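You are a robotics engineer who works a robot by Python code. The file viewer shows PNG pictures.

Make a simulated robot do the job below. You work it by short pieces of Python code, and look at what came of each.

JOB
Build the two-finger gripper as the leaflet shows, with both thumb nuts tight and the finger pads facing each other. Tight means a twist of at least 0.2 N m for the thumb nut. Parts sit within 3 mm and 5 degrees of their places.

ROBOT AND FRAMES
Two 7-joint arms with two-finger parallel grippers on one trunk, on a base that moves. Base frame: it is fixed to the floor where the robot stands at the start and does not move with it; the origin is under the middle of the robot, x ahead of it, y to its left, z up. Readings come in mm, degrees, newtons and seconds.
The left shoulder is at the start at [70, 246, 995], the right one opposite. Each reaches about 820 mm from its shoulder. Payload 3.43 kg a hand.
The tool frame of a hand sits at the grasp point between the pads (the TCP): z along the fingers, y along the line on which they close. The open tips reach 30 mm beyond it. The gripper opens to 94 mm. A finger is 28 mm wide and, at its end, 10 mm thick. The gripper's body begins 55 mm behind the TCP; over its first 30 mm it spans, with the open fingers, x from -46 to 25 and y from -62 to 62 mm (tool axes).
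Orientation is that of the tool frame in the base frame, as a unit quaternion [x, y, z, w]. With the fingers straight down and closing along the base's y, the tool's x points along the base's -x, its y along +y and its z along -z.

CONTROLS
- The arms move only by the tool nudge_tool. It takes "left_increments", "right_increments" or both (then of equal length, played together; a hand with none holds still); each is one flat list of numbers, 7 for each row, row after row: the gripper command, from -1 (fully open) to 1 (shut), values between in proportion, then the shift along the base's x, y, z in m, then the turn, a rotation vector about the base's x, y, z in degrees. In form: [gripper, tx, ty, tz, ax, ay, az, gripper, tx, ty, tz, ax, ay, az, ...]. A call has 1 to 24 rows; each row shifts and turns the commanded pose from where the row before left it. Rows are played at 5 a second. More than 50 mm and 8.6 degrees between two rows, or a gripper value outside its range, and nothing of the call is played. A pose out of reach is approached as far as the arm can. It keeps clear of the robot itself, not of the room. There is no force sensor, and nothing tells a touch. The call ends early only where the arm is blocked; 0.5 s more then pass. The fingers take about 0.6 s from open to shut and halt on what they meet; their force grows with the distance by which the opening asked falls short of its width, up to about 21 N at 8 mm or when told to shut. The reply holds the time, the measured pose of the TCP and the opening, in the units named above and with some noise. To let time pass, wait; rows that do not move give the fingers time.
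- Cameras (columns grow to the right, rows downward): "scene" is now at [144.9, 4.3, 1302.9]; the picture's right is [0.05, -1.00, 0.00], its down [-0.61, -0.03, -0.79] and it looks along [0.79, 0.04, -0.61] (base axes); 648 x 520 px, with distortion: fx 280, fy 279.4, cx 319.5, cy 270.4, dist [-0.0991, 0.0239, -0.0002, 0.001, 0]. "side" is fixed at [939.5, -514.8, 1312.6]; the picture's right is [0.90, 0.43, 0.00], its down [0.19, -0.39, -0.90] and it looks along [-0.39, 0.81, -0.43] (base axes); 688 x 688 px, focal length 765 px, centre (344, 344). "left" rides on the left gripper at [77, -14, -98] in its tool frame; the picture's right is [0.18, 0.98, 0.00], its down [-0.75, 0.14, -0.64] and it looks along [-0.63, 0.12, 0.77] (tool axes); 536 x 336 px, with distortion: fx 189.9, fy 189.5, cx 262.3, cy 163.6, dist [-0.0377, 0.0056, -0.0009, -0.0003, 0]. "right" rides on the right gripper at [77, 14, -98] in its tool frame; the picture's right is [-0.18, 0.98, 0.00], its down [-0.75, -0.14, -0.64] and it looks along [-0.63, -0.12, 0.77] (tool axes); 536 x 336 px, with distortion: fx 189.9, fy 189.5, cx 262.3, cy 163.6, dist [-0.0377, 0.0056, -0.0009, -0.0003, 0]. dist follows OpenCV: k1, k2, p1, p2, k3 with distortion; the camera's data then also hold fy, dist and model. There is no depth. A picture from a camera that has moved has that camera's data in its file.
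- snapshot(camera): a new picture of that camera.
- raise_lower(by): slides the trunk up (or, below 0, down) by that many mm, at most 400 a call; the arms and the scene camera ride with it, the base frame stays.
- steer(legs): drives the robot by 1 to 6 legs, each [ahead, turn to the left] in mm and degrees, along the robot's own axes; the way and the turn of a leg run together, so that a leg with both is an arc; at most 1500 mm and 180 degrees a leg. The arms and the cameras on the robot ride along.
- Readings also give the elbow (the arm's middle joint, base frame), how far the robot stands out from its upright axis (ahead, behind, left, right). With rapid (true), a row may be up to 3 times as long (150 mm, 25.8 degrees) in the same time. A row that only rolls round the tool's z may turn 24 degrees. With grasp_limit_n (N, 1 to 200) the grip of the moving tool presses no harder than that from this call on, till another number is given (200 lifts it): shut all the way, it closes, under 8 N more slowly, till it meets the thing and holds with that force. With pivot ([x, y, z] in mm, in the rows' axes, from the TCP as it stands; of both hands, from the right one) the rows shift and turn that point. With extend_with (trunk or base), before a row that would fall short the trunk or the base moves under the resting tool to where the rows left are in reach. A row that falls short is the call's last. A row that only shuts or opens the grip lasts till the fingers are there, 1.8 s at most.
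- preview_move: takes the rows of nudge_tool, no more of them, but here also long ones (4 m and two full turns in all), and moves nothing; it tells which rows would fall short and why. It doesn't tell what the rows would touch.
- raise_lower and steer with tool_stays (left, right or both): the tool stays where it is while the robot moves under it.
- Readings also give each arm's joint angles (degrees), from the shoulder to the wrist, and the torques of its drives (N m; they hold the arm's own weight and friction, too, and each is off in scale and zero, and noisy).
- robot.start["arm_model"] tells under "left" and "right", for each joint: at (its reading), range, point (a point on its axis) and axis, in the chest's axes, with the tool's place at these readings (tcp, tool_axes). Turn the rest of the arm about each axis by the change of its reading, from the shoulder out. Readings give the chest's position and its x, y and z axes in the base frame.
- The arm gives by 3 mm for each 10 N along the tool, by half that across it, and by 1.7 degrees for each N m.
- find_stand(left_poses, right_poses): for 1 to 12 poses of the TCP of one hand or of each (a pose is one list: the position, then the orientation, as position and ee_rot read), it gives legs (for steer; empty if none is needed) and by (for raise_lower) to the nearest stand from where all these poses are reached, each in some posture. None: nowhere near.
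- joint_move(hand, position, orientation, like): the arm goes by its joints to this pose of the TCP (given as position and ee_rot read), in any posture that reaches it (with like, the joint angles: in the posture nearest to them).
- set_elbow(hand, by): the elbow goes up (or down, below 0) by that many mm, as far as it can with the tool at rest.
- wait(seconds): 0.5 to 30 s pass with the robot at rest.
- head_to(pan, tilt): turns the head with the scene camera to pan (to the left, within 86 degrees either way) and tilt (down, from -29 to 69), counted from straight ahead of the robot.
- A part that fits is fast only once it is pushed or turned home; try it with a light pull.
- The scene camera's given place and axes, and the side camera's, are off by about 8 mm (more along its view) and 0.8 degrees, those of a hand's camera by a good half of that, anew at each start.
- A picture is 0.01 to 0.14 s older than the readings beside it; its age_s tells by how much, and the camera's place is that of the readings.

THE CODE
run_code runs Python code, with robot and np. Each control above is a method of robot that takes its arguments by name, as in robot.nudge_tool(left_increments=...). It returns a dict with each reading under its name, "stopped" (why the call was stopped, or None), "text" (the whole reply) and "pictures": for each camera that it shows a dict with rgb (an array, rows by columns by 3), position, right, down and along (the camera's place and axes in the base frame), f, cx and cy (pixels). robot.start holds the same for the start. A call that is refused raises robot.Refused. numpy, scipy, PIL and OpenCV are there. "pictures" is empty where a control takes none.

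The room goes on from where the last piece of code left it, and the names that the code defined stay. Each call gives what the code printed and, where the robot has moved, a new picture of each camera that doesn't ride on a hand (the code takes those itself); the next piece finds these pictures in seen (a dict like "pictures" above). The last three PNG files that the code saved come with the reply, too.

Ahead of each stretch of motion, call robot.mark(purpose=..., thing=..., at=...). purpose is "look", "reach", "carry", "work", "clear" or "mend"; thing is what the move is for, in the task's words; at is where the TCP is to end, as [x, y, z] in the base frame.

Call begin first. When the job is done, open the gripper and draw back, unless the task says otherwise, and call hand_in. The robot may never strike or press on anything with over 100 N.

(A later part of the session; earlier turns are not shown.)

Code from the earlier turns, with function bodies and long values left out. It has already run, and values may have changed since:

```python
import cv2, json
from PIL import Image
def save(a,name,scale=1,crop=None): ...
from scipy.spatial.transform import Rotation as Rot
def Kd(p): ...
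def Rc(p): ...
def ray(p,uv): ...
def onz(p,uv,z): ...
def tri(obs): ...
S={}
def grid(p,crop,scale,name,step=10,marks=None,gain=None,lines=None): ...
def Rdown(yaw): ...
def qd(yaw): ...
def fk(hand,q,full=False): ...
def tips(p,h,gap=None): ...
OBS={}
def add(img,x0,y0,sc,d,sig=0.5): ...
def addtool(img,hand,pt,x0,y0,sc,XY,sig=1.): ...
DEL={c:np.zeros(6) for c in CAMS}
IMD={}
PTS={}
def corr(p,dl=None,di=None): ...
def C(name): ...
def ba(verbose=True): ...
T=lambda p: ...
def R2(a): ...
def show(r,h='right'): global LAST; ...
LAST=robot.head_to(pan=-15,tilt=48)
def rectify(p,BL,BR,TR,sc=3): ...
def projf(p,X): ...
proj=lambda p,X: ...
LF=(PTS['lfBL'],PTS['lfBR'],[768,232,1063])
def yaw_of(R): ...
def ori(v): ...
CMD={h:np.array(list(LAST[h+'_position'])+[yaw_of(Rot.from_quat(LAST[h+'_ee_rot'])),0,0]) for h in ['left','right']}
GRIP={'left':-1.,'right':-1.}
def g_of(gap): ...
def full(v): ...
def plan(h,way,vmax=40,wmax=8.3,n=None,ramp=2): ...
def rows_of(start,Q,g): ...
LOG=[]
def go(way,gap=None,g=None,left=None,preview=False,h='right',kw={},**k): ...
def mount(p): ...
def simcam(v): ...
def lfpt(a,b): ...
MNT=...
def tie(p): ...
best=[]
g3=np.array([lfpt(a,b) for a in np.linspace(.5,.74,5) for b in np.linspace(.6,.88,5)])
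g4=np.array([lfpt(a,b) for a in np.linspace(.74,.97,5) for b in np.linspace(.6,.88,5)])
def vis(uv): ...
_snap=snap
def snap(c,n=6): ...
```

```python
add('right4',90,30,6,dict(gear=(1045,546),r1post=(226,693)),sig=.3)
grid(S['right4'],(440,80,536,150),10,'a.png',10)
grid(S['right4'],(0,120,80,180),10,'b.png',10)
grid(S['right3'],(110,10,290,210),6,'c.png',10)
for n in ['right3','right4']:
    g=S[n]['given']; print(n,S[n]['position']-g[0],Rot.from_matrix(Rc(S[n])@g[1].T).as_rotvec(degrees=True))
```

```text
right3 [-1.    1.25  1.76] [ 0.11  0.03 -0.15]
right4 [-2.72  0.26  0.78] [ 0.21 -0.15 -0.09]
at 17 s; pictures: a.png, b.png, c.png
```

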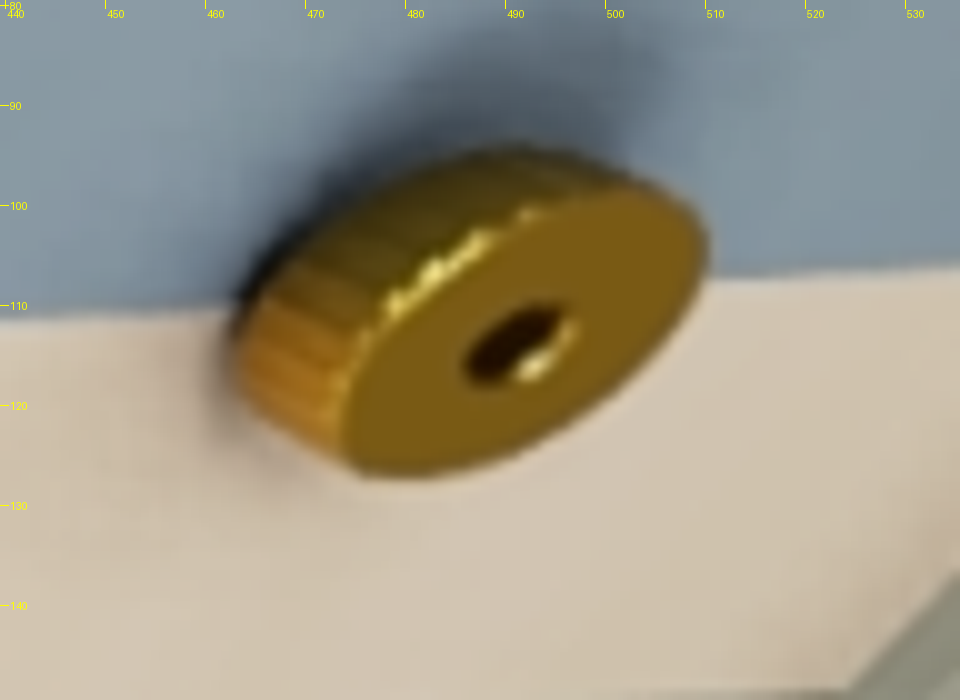

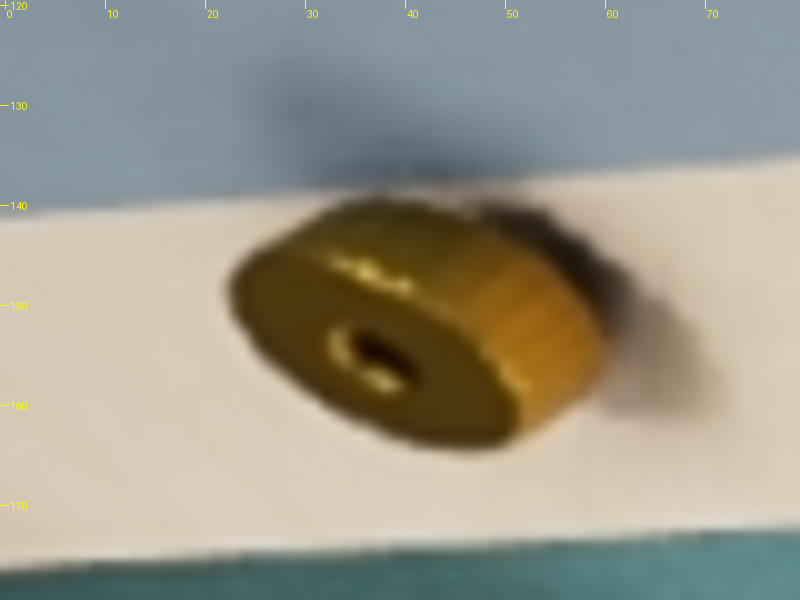

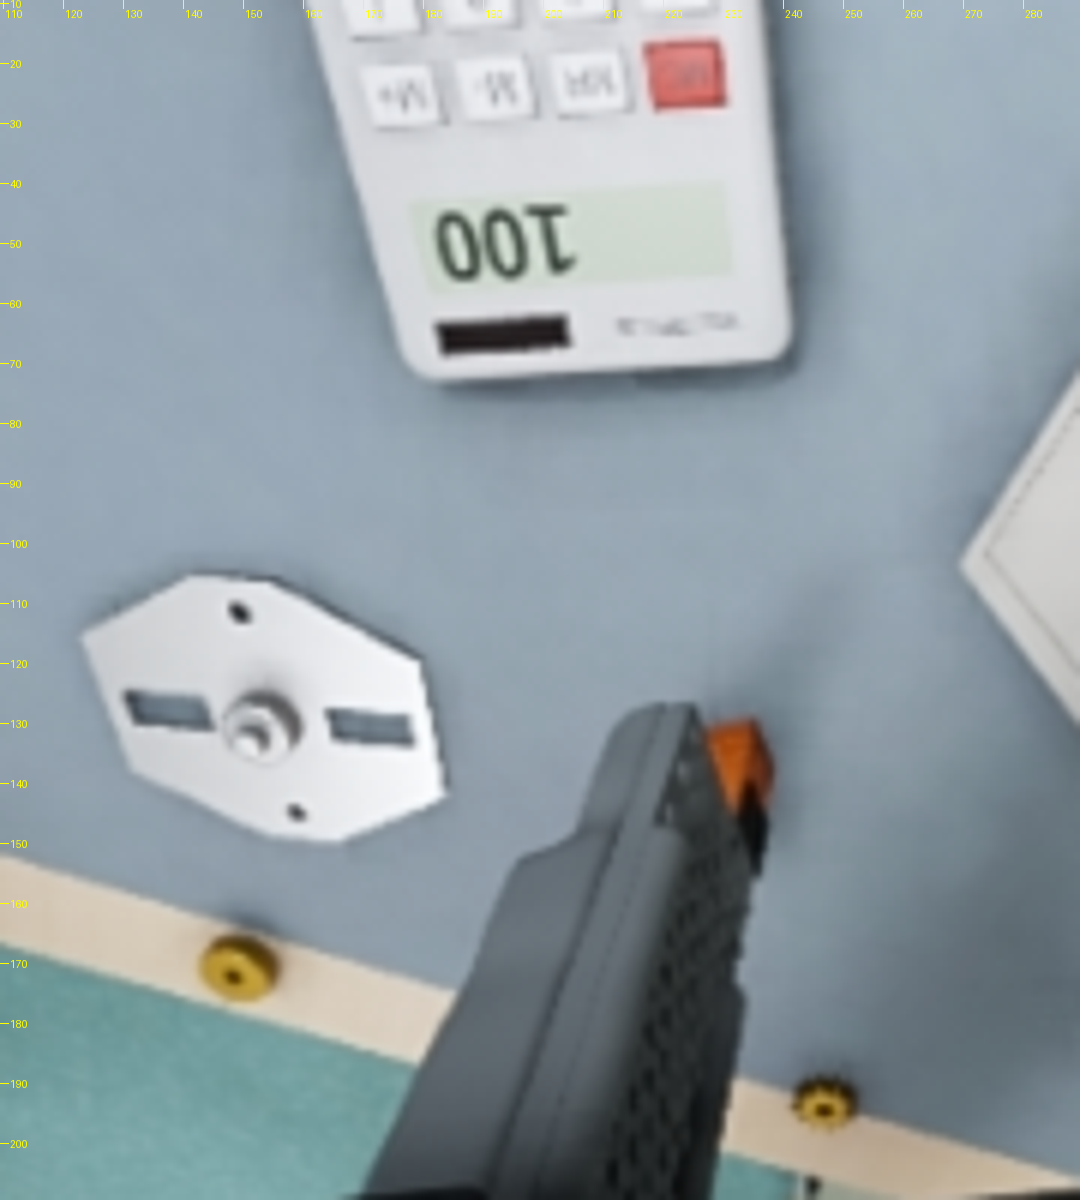

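```python
add('right4',440,80,10,dict(nut2=(521,343)),sig=.4); add('right4',0,120,10,dict(nut1=(373,359)),sig=.4)
add('right3',110,10,6,dict(red=(685,75),chL=(239,612),chR=(296,812),cstub=(250,742),nut1=(234,976),gear=(824,1109),lfBR=(960,567)),sig=.4)
addtool('right4','right',(14,-23,30),90,30,6,(815,584),1.);addtool('right4','right',(14,23,30),90,30,6,(1208,512),1.)
import copy
def usegiven(flag):
    for n,p in S.items():
        if p['cam'] in MNT:
            if flag: p['position']=p['given'][0].copy(); p['right'],p['down'],p['along']=p['given'][1].T
            else: tie(p)
for flag in [True,False]:
    usegiven(flag); ba(False); print(flag,DEL['right'],{k:v for k,v in IMD.items() if S[k]['cam'] in MNT})
ba()
def ortho(p,c,z,size,sc=12,yaw=0,name=None,step=5,marks=None,gain=None,lines=None):
    # top view of the plane z; picture right = direction yaw, up = yaw+90
    from PIL import ImageDraw
    w,h=size if np.ndim(size) else (size,size)
    a,b=np.meshgrid((np.arange(int(w*sc))+.5)/sc-w/2,h/2-(np.arange(int(h*sc))+.5)/sc)
    XY=np.stack([a,b],-1)@R2(yaw).T+np.array(c[:2]); X=np.concatenate([XY,np.full(a.shape+(1,),z)],-1)
    uv=projf(p,X.reshape(-1,3)).reshape(a.shape+(2,)).astype(np.float32)
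    im=cv2.remap(p['rgb'],uv[...,0],uv[...,1],cv2.INTER_CUBIC)
    if gain: im=(255*(im/255.)**gain).astype(np.uint8)
    if name is None: return im
    I=Image.fromarray(im);d=ImageDraw.Draw(I)
    for t in np.arange(-(w//2//step)*step,w/2,step): X_=(t+w/2)*sc; d.line([(X_,0),(X_,8)],fill=(255,0,0)); d.text((X_+2,8),'%g'%t,fill=(255,0,0))
    for t in np.arange(-(h//2//step)*step,h/2,step): Y_=(h/2-t)*sc; d.line([(0,Y_),(8,Y_)],fill=(255,0,0)); d.text((10,Y_-5),'%g'%t,fill=(255,0,0))
    for m in [(0,0)]+list(marks or []):
        X_=(m[0]+w/2)*sc;Y_=(h/2-m[1])*sc; d.line([(X_-6,Y_),(X_+6,Y_)],fill=(255,0,0)); d.line([(X_,Y_-6),(X_,Y_+6)],fill=(255,0,0))
    for L in (lines or []): d.line([((m[0]+w/2)*sc,(h/2-m[1])*sc) for m in L],fill=(255,0,255))
    I.save(name); return im
ortho(C('right4'),PTS['gear'],PTS['gear'][2],40,20,0,'a.png')
ortho(C('right4'),PTS['r1post'][:2]+[25,5],808.5,(80,50),16,0,'b.png')
ortho(C('right4'),PTS['r1post'],PTS['r1post'][2],(30,30),20,0,'c.png')
```

```text
True [ 1.61 -2.74  4.33  0.13 -0.33 -0.44] {'left0': array([-0.03,  0.01, -0.09,  0.02,  0.03,  0.  ]), 'right0': array([ 0.18,  0.  ,  0.11,  0.03, -0.08,  0.04]), 'left2': array([-0.28,  0.16, -0.04, -0.03, -0.04, -0.03]), 'right2': array([ 0.52,  0.05, -0.35, -0.01,  0.03, -0.05]), 'right3': array([ 0.32,  0.11, -0.23, -0.03,  0.06, -0.02]), 'right4': array([-0.72,  0.12,  0.41, -0.01, -0.02, -0.01])}
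False [ 2.66 -1.8   5.73  0.17 -0.4  -0.4 ] {'left0': array([ 0.02,  0.22, -0.09, -0.03,  0.03, -0.01]), 'right0': array([ 0.17,  0.07, -0.17,  0.02, -0.02,  0.12]), 'left2': array([-0.12, -0.04, -0.05,  0.01, -0.01,  0.  ]), 'right2': array([ 0.07, -0.21, -0.27,  0.04, -0.05, -0.05]), 'right3': array([ 0.31,  0.17, -0.06, -0.05,  0.1 , -0.04]), 'right4': array([-0.3 , -0.2 ,  0.17,  0.02, -0.03, -0.05])}
rms 0.3556504462369738
scene [-6.35  2.14 -7.59  0.87 -0.54 -0.36] [1.31 1.1  0.97 0.11 0.12 0.09]
side [-5.77  1.43  0.9  -0.34  0.08  0.04] [1.95 1.55 1.51 0.1  0.12 0.09]
left [-0.43  1.9  -0.59 -0.09  0.41 -0.31] [0.66 0.74 0.8  0.18 0.13 0.11]
right [ 2.66 -1.8   5.73  0.17 -0.4  -0.4 ] [0.43 0.51 0.63 0.14 0.09 0.09]
bFR [487.07 454.31 808.59] [0.75 0.86 1.07]
bNL [400.18 544.76 808.62] [0.9  0.96 1.09]
bNR [415.73 443.55 808.57] [0.69 0.81 1.07]
blue [424.73 321.05 812.91] [0.65 0.75 1.06]
cap [902.34  92.67 814.62] [0.94 0.92 0.96]
chL [439.14  94.   803.59] [0.5  0.54 0.69]
chR [472.47  27.83 803.66] [0.5  0.52 0.69]
cstub [455.8   61.11 819.57] [0.5  0.53 0.75]
gear [699.15  -0.3  809.01] [0.55 0.54 0.76]
hFL [462.09 554.65 887.15] [0.77 0.91 0.96]
hFR [477.69 453.23 887.15] [0.67 0.75 0.94]
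hNL [408.98 546.58 887.07] [0.75 0.96 0.96]
hNR [425.   444.58 887.03] [0.64 0.79 0.97]
lfBL [600.35 646.9  803.26] [4.47 5.48 4.68]
lfBR [618.28 224.94 802.13] [0.62 0.57 0.85]
lfback [808.96 233.26 801.75] [0.86 1.03 1.08]
matFR [950.93  31.45 799.17] [1.01 0.95 0.84]
matNR [349.61 -62.06 799.13] [0.93 0.8  0.83]
nut1 [471.84 -53.86 813.94] [0.51 0.51 0.69]
nut2 [887.72  25.4  813.96] [0.91 0.71 0.71]
pin [443.55 499.72 885.86] [0.68 0.79 0.99]
r1post [587.87 -19.31 832.23] [0.56 0.54 0.78]
red [499.1  290.36 817.2 ] [0.56 0.53 0.91]
studF [480.02 504.95 903.68] [0.71 0.8  0.93]
studN [406.97 494.05 903.78] [0.65 0.75 0.92]
res left0 tool[14. 47. 30.] [-0.48 -1.56]
res left2 hNL [-0.99  1.24]
res right0 tool[14. 47. 30.] [-1.06  0.65]
res right4 tool[14. 23. 30.] [-1.14  0.57]
res scene1 cstub [-0.01 -1.16]
res scene2 bFR [-1.4   0.44]
at 17 s; pictures: a.png, b.png, c.png
```

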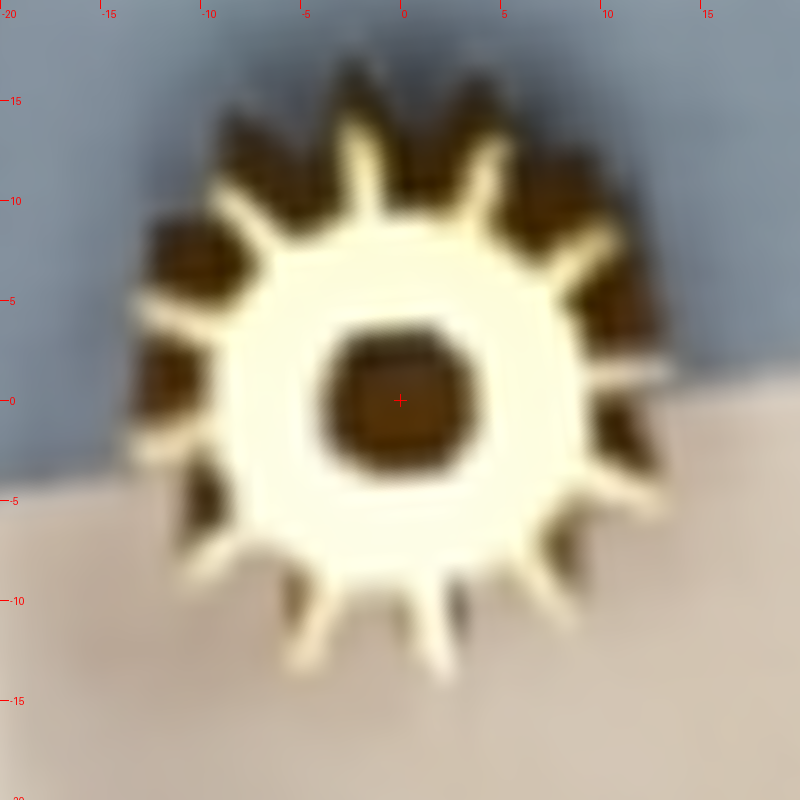

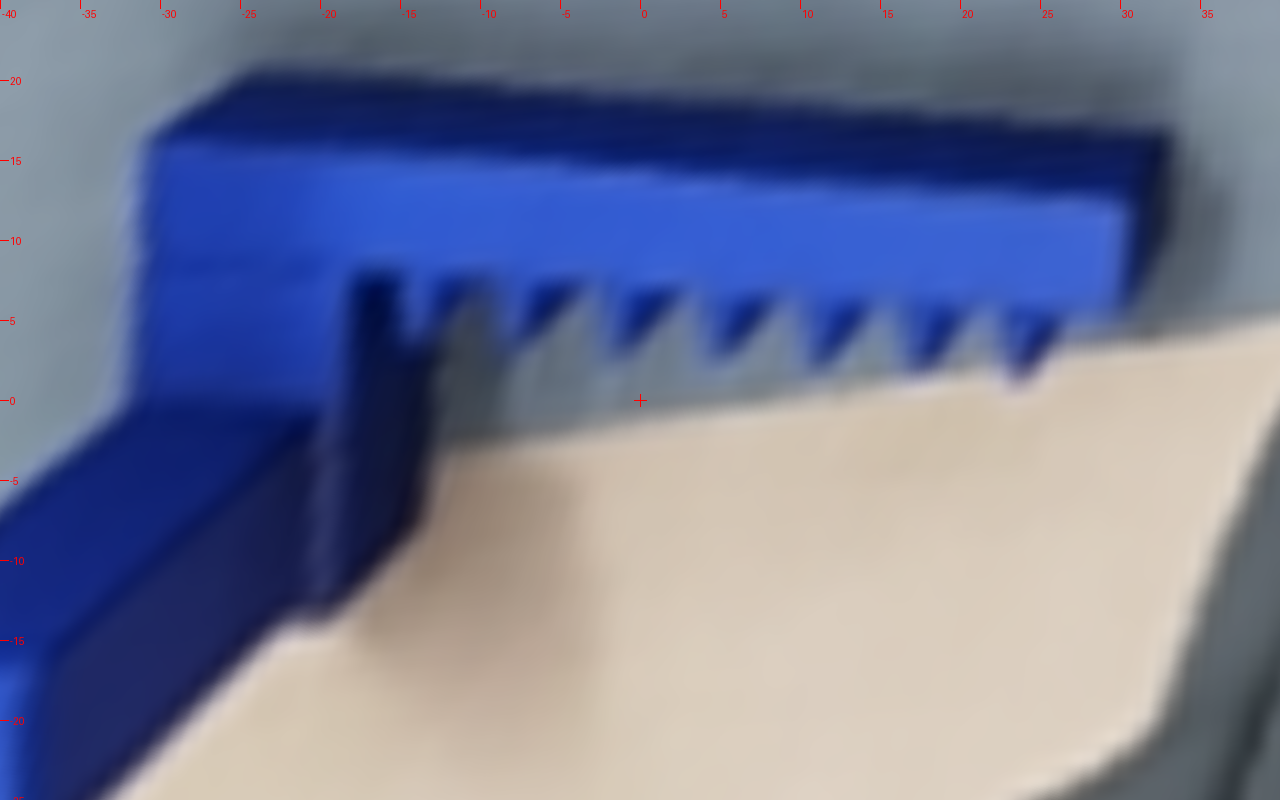

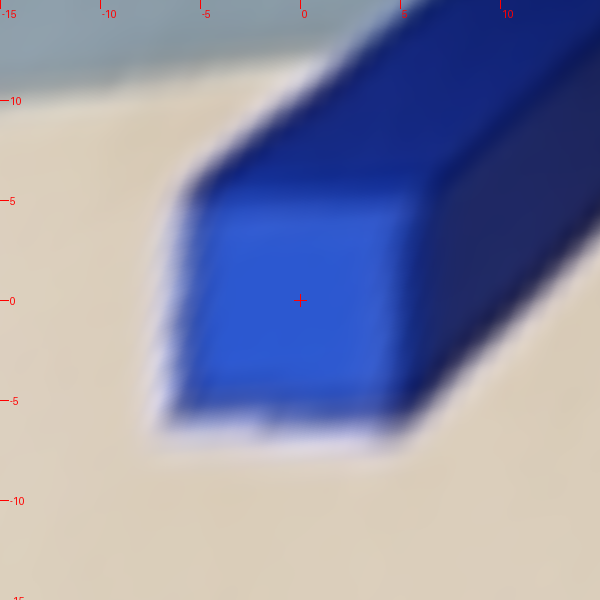

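```python
def err(h='right'):
    return np.array(LAST[h+'_position'])-CMD[h][:3]
def aim(p,yaw,*t): return tuple(np.array(p[:3])-err())+(yaw,)+t
go([aim([699.15,-0.3,832],-66.5)],gap=40,vmax=14)
S['right5']=snap('right',6); S['side5']=snap('side',2)
grid(S['right5'],(190,90,330,210),8,'a.png',10,marks=proj(C('right5'),[PTS['gear']]))
grid(S['side5'],(300,510,410,600),9,'b.png',10,marks=proj(corr(S['side5']),tips(S['side5'],'right')))
```

```text
t 17.7 stop None | p [699.8, 0.3, 832.8] yaw,tilt [-66.74  -0.1   -0.06] gap 40.4 
 q [148.6, 87.9, 25.4, 95.8, 59.8, 100.8, -104.7] tq [8.92, -14.86, 10.2, 0.8, 0.0, 0.11, 0.11] elbow [423.4, -189.1, 1058.1] chest [44.5, 204.0, 1052.7] base [44.9, 203.0, 32.9]
 cmd [699.55   1.4  833.4  -66.5    0.     0.  ] meas-cmd [ 0.25 -1.1  -0.6 ]
at 18 s; pictures: scene, side, a.png, b.png
```

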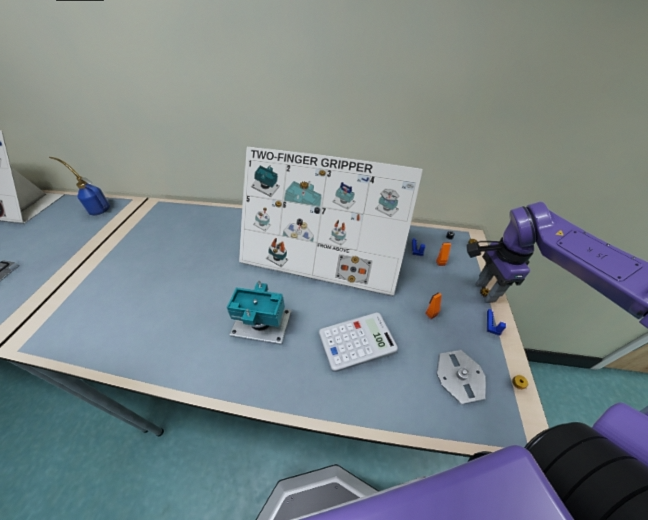

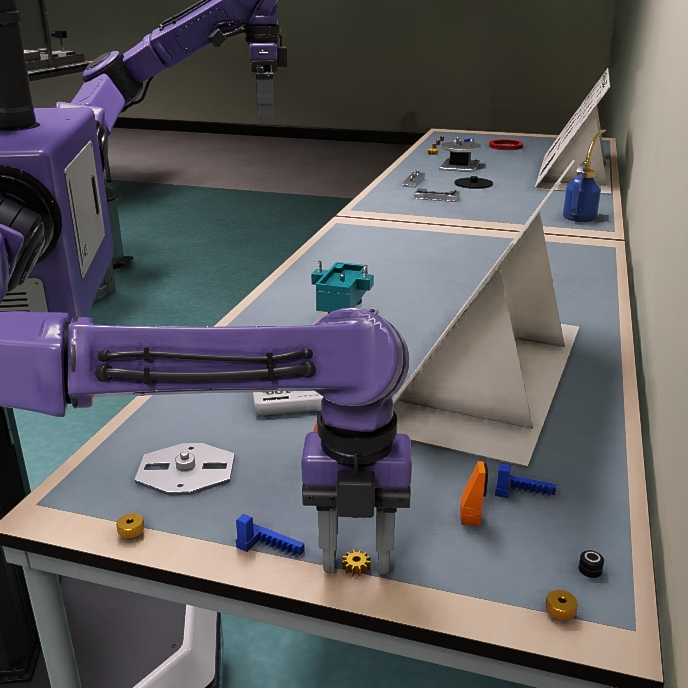

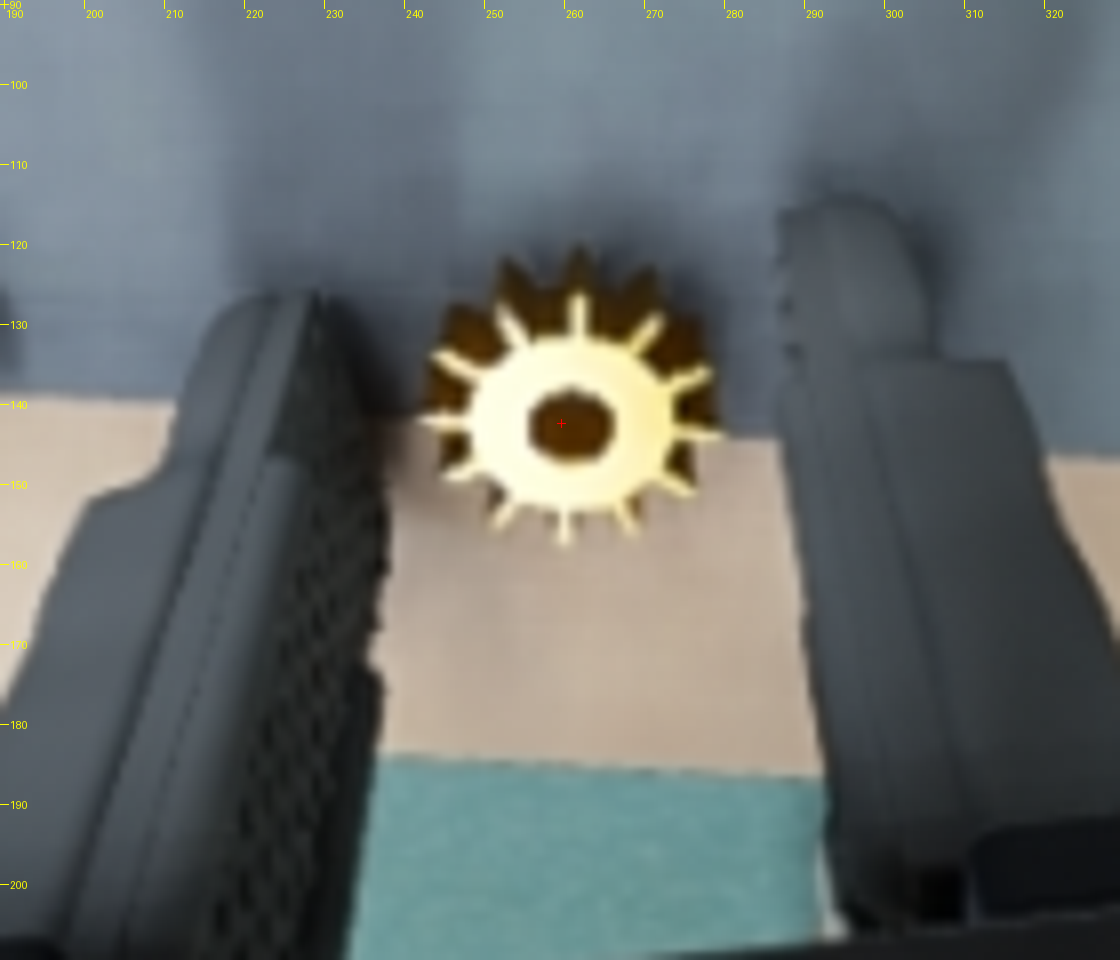

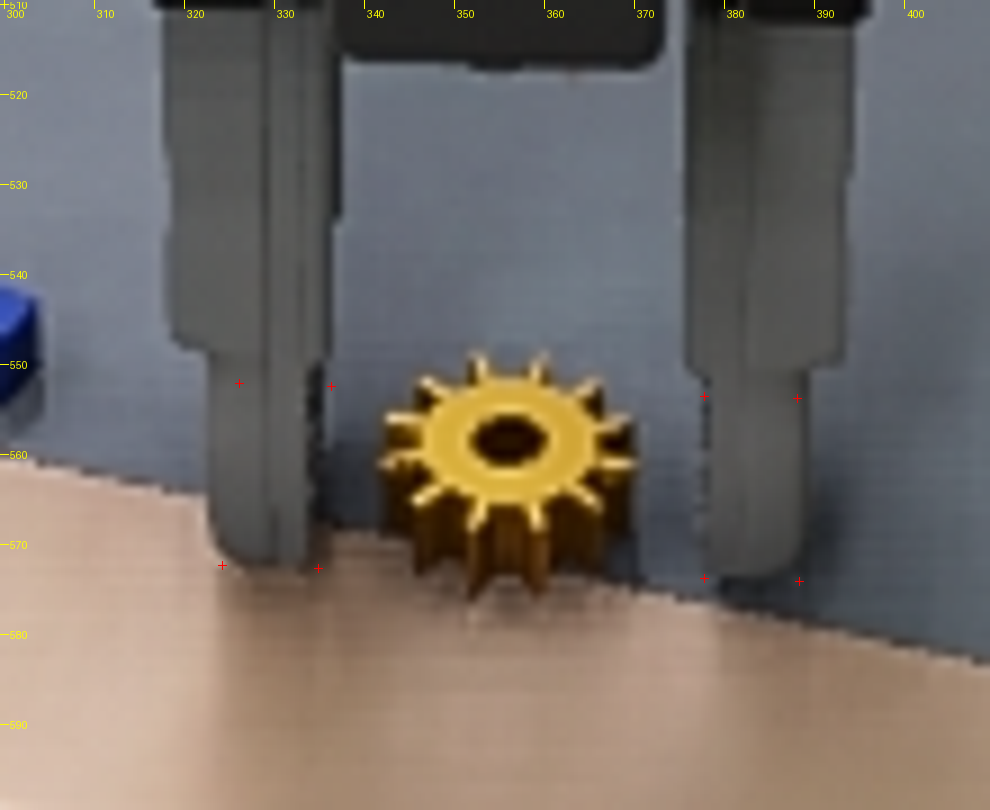

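```python
add('right5',190,90,8,dict(gear=(571,426)),sig=.3)
def grip(g=None,gap=None,d=(0,0,0),h='right',**kw):
    if gap is not None: g=g_of(gap)
    rows=[]
    if np.any(d): rows+=[GRIP[h]]+[float(x)/1000 for x in d]+[0,0,0]
    rows+=[float(g),0,0,0,0,0,0]
    r=robot.nudge_tool(**{h+'_increments':rows},**kw); GRIP[h]=float(g); CMD[h][:3]+=d
    show(r,h); print(' cmd',CMD[h],'meas-cmd',err(h)); LOG.append((CMD[h].copy(),{k:v for k,v in r.items() if k not in('pictures','text')})); return r
grip(1,d=(-0.3,-0.3,-1.2))
S['right6']=snap('right',6); S['side6']=snap('side',2)
grid(S['right6'],(190,90,330,210),8,'a.png',10,marks=proj(C('right6'),[PTS['gear']]))
grid(S['side6'],(300,510,410,600),9,'b.png',10,marks=proj(corr(S['side6']),tips(S['side6'],'right')))
```

```text
t 18.4 stop None | p [698.9, 0.9, 832.6] yaw,tilt [-66.43  -0.25  -0.03] gap 25.6 
 q [148.8, 88.3, 25.4, 96.1, 59.3, 101.0, -105.2] tq [8.16, -15.04, 10.29, 0.73, 0.1, 0.13, 0.02] elbow [425.6, -188.6, 1056.5] chest [44.5, 204.0, 1052.7] base [44.9, 203.0, 33.0]
 cmd [699.25   1.1  832.2  -66.5    0.     0.  ] meas-cmd [-0.35 -0.2   0.4 ]
at 18 s; pictures: scene, side, a.png, b.png
```

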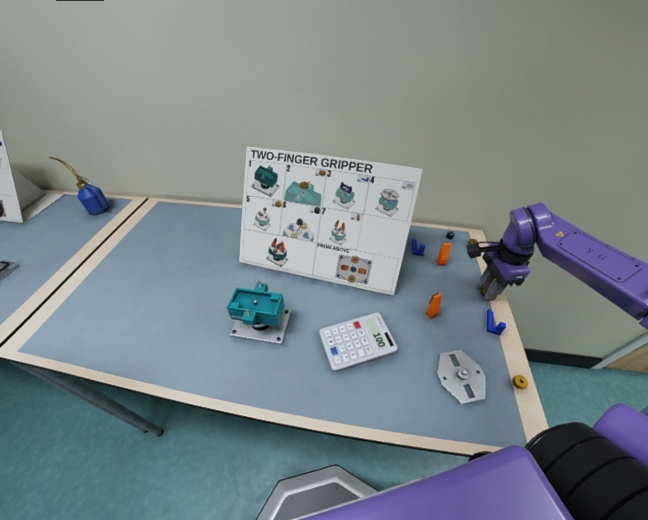

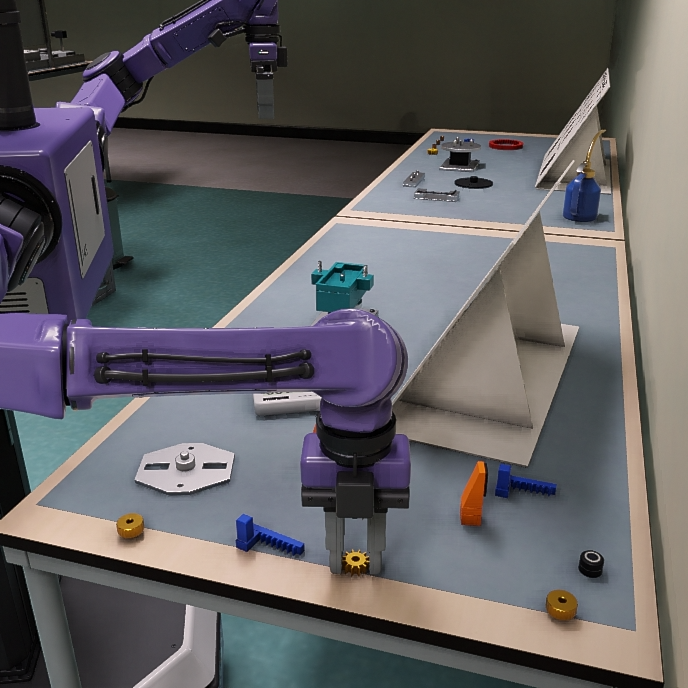

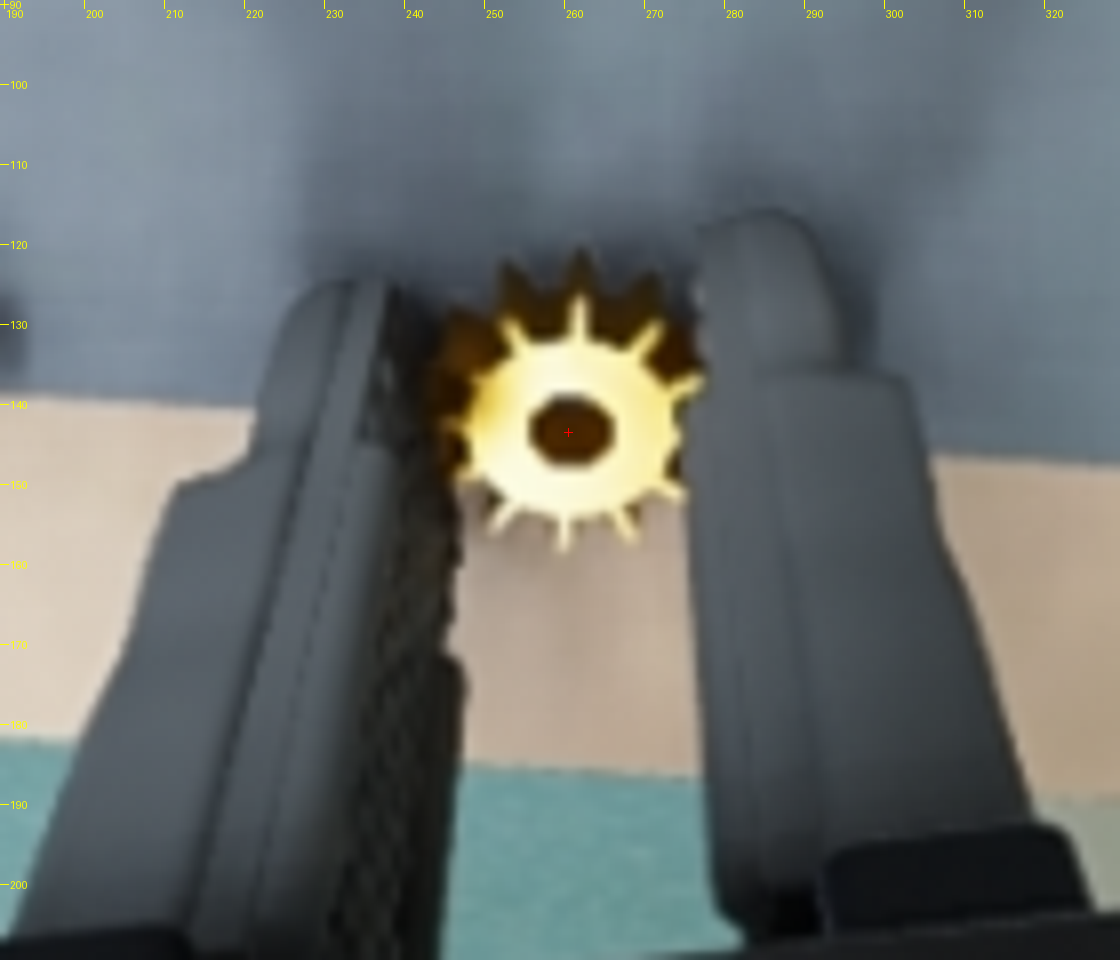

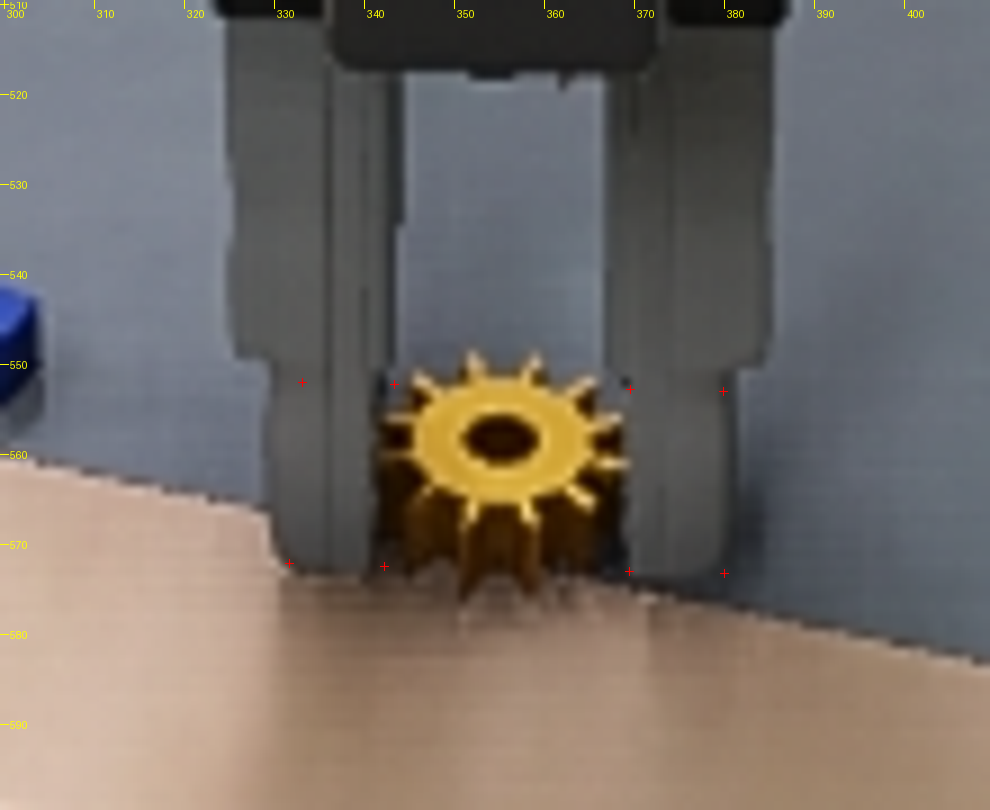

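```python
for n,i in [('right3',0),('right4',1),('right5',2),('right6',3),('side4',1),('side5',2),('side6',3)]: S[n]['cmd']=LOG[i][0].copy()
def withpose(p,pos,R):
    q=dict(p); t,Rm=MNT['right']; q['position']=pos+R@t; q['right'],q['down'],q['along']=(R@Rm).T; return corr(q)
# static table features tracked between the three views
def feat(n,uv): return uv
for n,uvs in [('right4',OBS['right4','gear'][:2]),('right5',OBS['right5','gear'][:2])]:
    p=S[n]
    print(n,'read',onz(corr(p),uvs,809),'cmd',onz(withpose(p,p['cmd'][:3],ori(p['cmd']).as_matrix()),uvs,809))
def blob(p,mask,crop):
    x0,y0,x1,y1=crop; m=mask[y0:y1,x0:x1]; yy,xx=np.mgrid[y0:y1,x0:x1]; return np.array([(xx*m).sum(),(yy*m).sum()])/m.sum()
# compare views 5 and 6 by the rack (it did not move)
for mode in ['read','cmd','given']:
    ims=[]
    for n in ['right4','right5','right6']:
        p=S[n]
        if mode=='read': q=corr(p)
        elif mode=='cmd': q=withpose(p,p['cmd'][:3],ori(p['cmd']).as_matrix())
        else: q=dict(p); q['position']=p['given'][0]; q['right'],q['down'],q['along']=p['given'][1].T; q=corr(q)
        im=ortho(q,(620,-3),808.5,(70,30),8).astype(np.float32); ims.append(np.clip(im[...,2]-im[...,0],0,255))
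    out=[]
    for a in (0,2):
        W=np.eye(2,3,dtype=np.float32); cc,W=cv2.findTransformECC(ims[1],ims[a],W,cv2.MOTION_TRANSLATION); out.append((round(cc,3),W[:,2]/8))
    print(mode,out)
for c,r in LOG: print(c,np.array(r['right_position'])-c[:3],(Rot.from_quat(r['right_ee_rot'])*ori(c).inv()).as_rotvec(degrees=True))
```

```text
right4 read [699.49  -0.59 809.  ] cmd [700.02   0.5  809.  ]
right5 read [700.05  -0.35 809.  ] cmd [699.84   0.39 809.  ]
read [(0.992, array([-1.05,  0.3 ], dtype=float32)), (0.998, array([-0.31, -0.74], dtype=float32))]
cmd [(0.992, array([-0.54, -0.45], dtype=float32)), (0.999, array([ 0.58, -0.81], dtype=float32))]
given [(0.993, array([1.23, 0.62], dtype=float32)), (0.999, array([0.48, 0.55], dtype=float32))]
[ 578.  265. 1035.  -47.    0.    0.] [-0.8 -0.1  0.3] [0.09 0.21 0.08]
[698.   1. 868. -75.   0.   0.] [-0.4 -1.7 -1.4] [-0.09  0.07 -0.05]
[699.55   1.4  833.4  -66.5    0.     0.  ] [ 0.25 -1.1  -0.6 ] [-0.06 -0.1  -0.24]
[699.25   1.1  832.2  -66.5    0.     0.  ] [-0.35 -0.2   0.4 ] [-0.03 -0.25  0.07]
at 18 s; pictures: none, as the robot has not moved
```

```python
BIAS=np.array([-0.2,-0.6,-0.3])
_snap2=_snap
def snap(c,n=6):
    p=_snap2(c,n); p['cmd']=CMD['right'].copy(); p['read_p']=p['right_p'].copy(); p['read_R']=p['right_R'].copy()
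    if np.linalg.norm(p['right_p']-CMD['right'][:3]-BIAS)<2.5:
        p['right_p']=(p['right_p']+CMD['right'][:3]+BIAS)/2
        p['right_R']=Rot.from_matrix([p['right_R'],ori(CMD['right']).as_matrix()]).mean().as_matrix()
    return tie(p)
def toolcam(p=None):
    q=dict(S['right6'] if p is None else p); t,Rm=MNT['right']; q['position']=t.copy(); q['right'],q['down'],q['along']=Rm.T; return corr(q)
print('pinion in tool',onz(toolcam(),(260.9,143.4),23))
robot.mark(purpose='carry',thing='pinion',at=[443.5,499.7,909])
way=[(696,5,885,-66),(600,135,960,-45),(480,400,975,-15),(443.7,500.3,955,-6.2)]
go(way,preview=True)
go(way)
S['right7']=snap('right',10); S['side7']=snap('side',2)
hp=['pin','studN','studF','hNL','hNR','hFL','hFR','bNL','bNR','bFR']
grid(S['right7'],(0,0,536,336),2,'a.png',50)
grid(S['right7'],(160,30,370,190),6,'b.png',10,marks=proj(corr(S['right7']),[PTS[k] for k in hp]))
```

```text
pinion in tool [-0.7  -0.03 23.  ]
17 rows: every row is in reach
t 22.4 stop None | p [442.3, 499.5, 954.9] yaw,tilt [-6.31  0.33  0.25] gap 25.6 
 q [119.8, 7.7, 68.8, 80.2, 93.4, 96.3, -105.8] tq [14.62, 3.21, 9.05, -2.49, 0.08, 0.05, 0.18] elbow [459.4, 166.5, 1183.9] chest [44.3, 204.3, 1049.6] base [44.9, 203.0, 32.9]
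 cmd [443.7 500.3 955.   -6.2   0.    0. ] meas-cmd [-1.4 -0.8 -0.1]
at 22 s; pictures: scene, side, a.png, b.png
```

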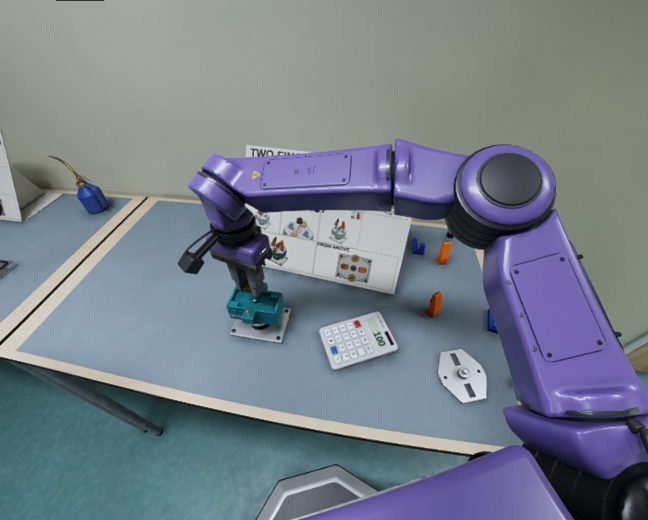

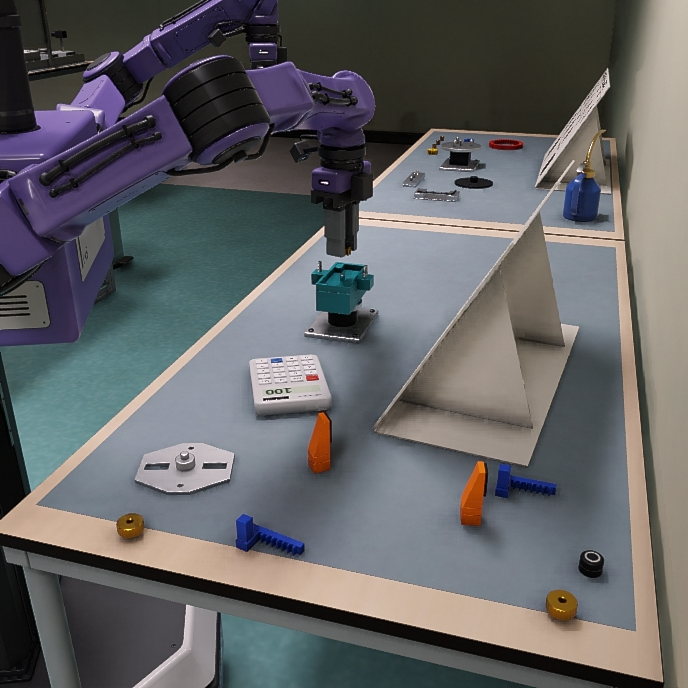

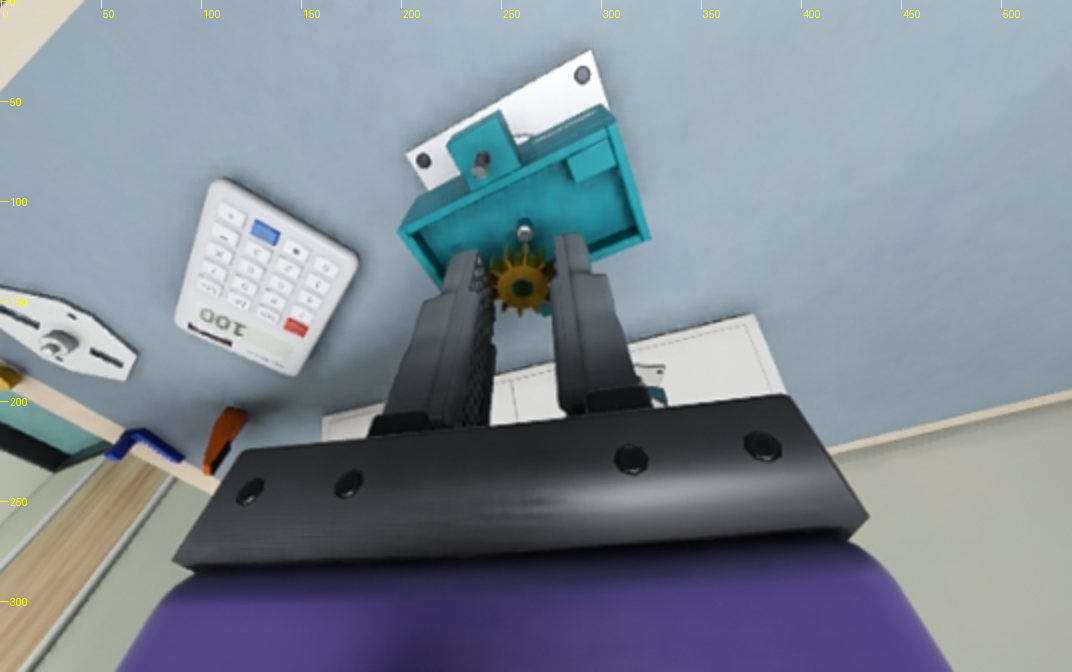

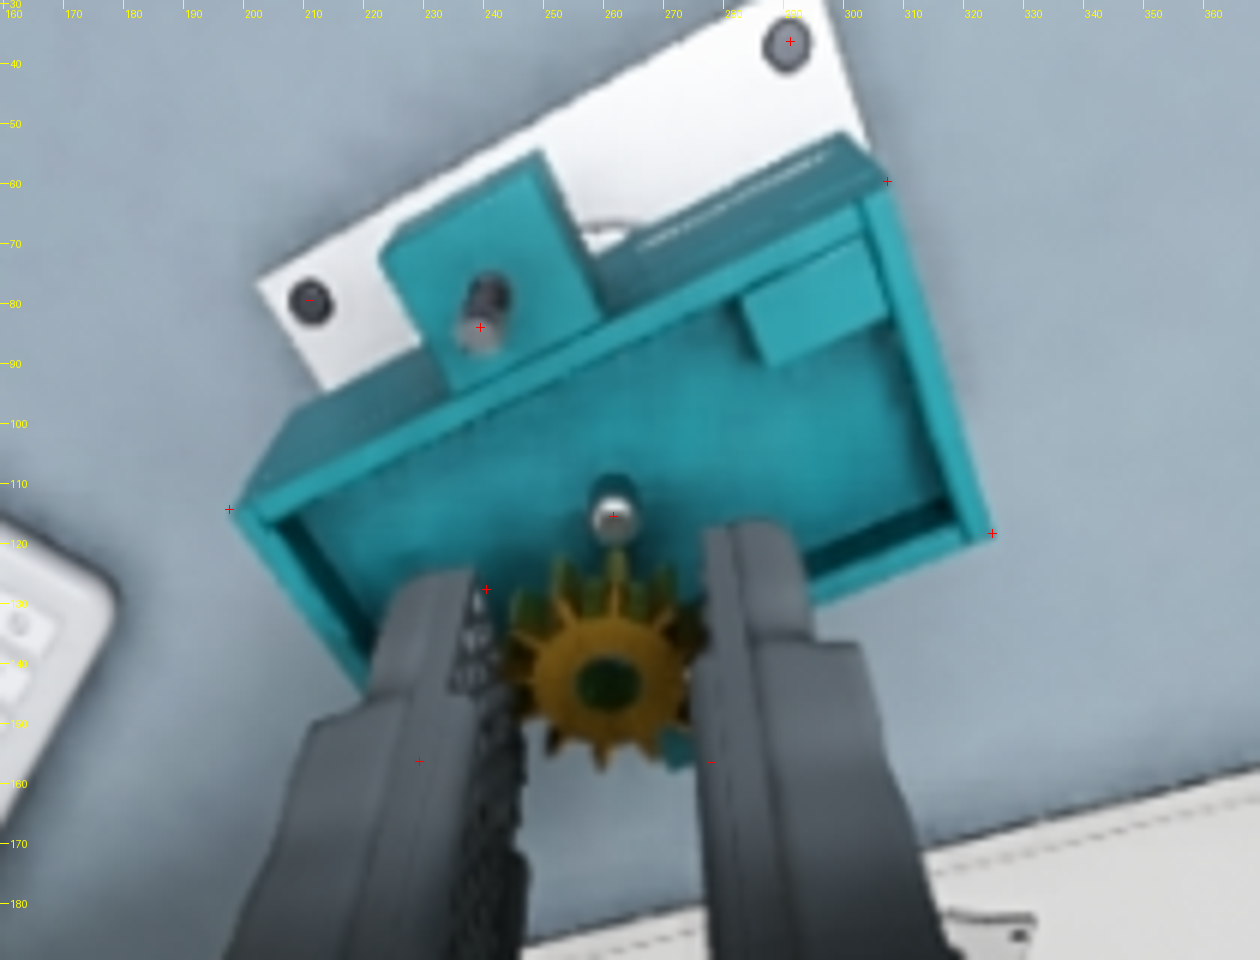

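```python
add('right7',160,30,6,dict(pin=(613,519),studN=(480,331),bNL=(786,45),bNR=(311,302),hNR=(231,511),hNL=(889,187),hFL=(992,537)),sig=.3)
add('right7',0,0,2,dict(red=(296,327),blue=(265,232)),sig=.7)
ba()
def hframe():
    c=np.mean([PTS[k] for k in['hNL','hNR','hFL','hFR']],0)
    v=PTS['hNL']-PTS['hNR']+PTS['hFL']-PTS['hFR']; w=PTS['studF']-PTS['studN']
    print('centre',c,'pin',PTS['pin'],'studs mid',(PTS['studF']+PTS['studN'])/2,'long',np.degrees(np.arctan2(v[1],v[0])),np.linalg.norm(v)/2,'ear',np.degrees(np.arctan2(w[1],w[0])),np.linalg.norm(w))
hframe()
def intool(n,X):
    q=C(n) if n in IMD else corr(S[n]); tcam=toolcam()
    return (np.atleast_2d(X)-q['position'])@Rc(q)@Rc(tcam).T+tcam['position']
print('pin in tool',intool('right7',PTS['pin']),'pinion',onz(toolcam(),(609/6+159.5,683/6+29.5),23))
ortho(C('right7'),PTS['pin'],PTS['hNL'][2],(120,100),11,98.7,'a.png')
```

```text
rms 0.3490760957093789
scene [-6.38  2.26 -7.46  0.89 -0.53 -0.35] [1.28 1.08 0.93 0.11 0.11 0.09]
side [-5.52  1.29  0.43 -0.35  0.07  0.04] [1.78 1.45 1.43 0.09 0.1  0.08]
left [-0.39  2.01 -0.5  -0.06  0.38 -0.33] [0.65 0.72 0.77 0.17 0.13 0.11]
right [ 2.59 -1.88  5.67  0.14 -0.4  -0.4 ] [0.41 0.47 0.62 0.12 0.08 0.08]
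bFR [487.28 454.24 808.55] [0.67 0.75 0.91]
bNL [400.33 544.06 808.61] [0.65 0.64 0.94]
bNR [415.92 443.58 808.5 ] [0.57 0.56 0.89]
blue [424.85 320.96 812.9 ] [0.58 0.62 0.91]
cap [902.68  92.53 814.68] [0.88 0.87 0.94]
chL [439.29  93.91 803.56] [0.48 0.51 0.67]
chR [472.62  27.74 803.63] [0.49 0.49 0.67]
cstub [455.94  61.02 819.54] [0.49 0.5  0.74]
gear [699.44  -0.41 809.01] [0.47 0.49 0.73]
hFL [462.32 554.5  887.21] [0.64 0.6  0.83]
hFR [477.86 453.06 887.19] [0.6  0.61 0.8 ]
hNL [409.37 546.59 887.13] [0.57 0.58 0.83]
hNR [425.17 444.55 887.03] [0.51 0.52 0.78]
lfBL [600.51 646.64 803.35] [4.43 5.44 4.63]
lfBR [618.48 224.88 802.11] [0.59 0.55 0.83]
lfback [809.25 233.16 801.79] [0.81 0.99 1.06]
matFR [951.29  31.31 799.2 ] [0.94 0.9  0.82]
matNR [349.71 -62.19 799.15] [0.93 0.77 0.81]
nut1 [471.98 -53.99 813.93] [0.49 0.48 0.66]
nut2 [888.08  25.32 813.97] [0.85 0.65 0.69]
pin [443.7  499.54 885.89] [0.56 0.53 0.83]
r1post [588.04 -19.4  832.23] [0.53 0.52 0.76]
red [499.26 290.35 817.08] [0.51 0.49 0.85]
studF [480.19 504.78 903.71] [0.62 0.64 0.81]
studN [407.14 493.87 903.81] [0.52 0.51 0.79]
res left0 tool[14. 47. 30.] [-0.4  -1.63]
res left2 hNL [-0.96  1.49]
res right0 tool[ 14. -47.  30.] [ 1.11 -0.13]
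res right4 tool[14. 23. 30.] [-1.05  0.59]
res scene1 cstub [-0.01 -1.15]
res scene2 bFR [-1.43  0.43]
centre [443.68 499.67 887.14] pin [443.7  499.54 885.89] studs mid [443.67 499.33 903.76] long 98.75474926586497 102.93648228743425 ear 8.496595650770287 73.8601247476015
pin in tool [[-1.21 -0.18 68.98]] pinion [-0.64 -0.01 23.  ]
at 22 s; pictures: a.png
```

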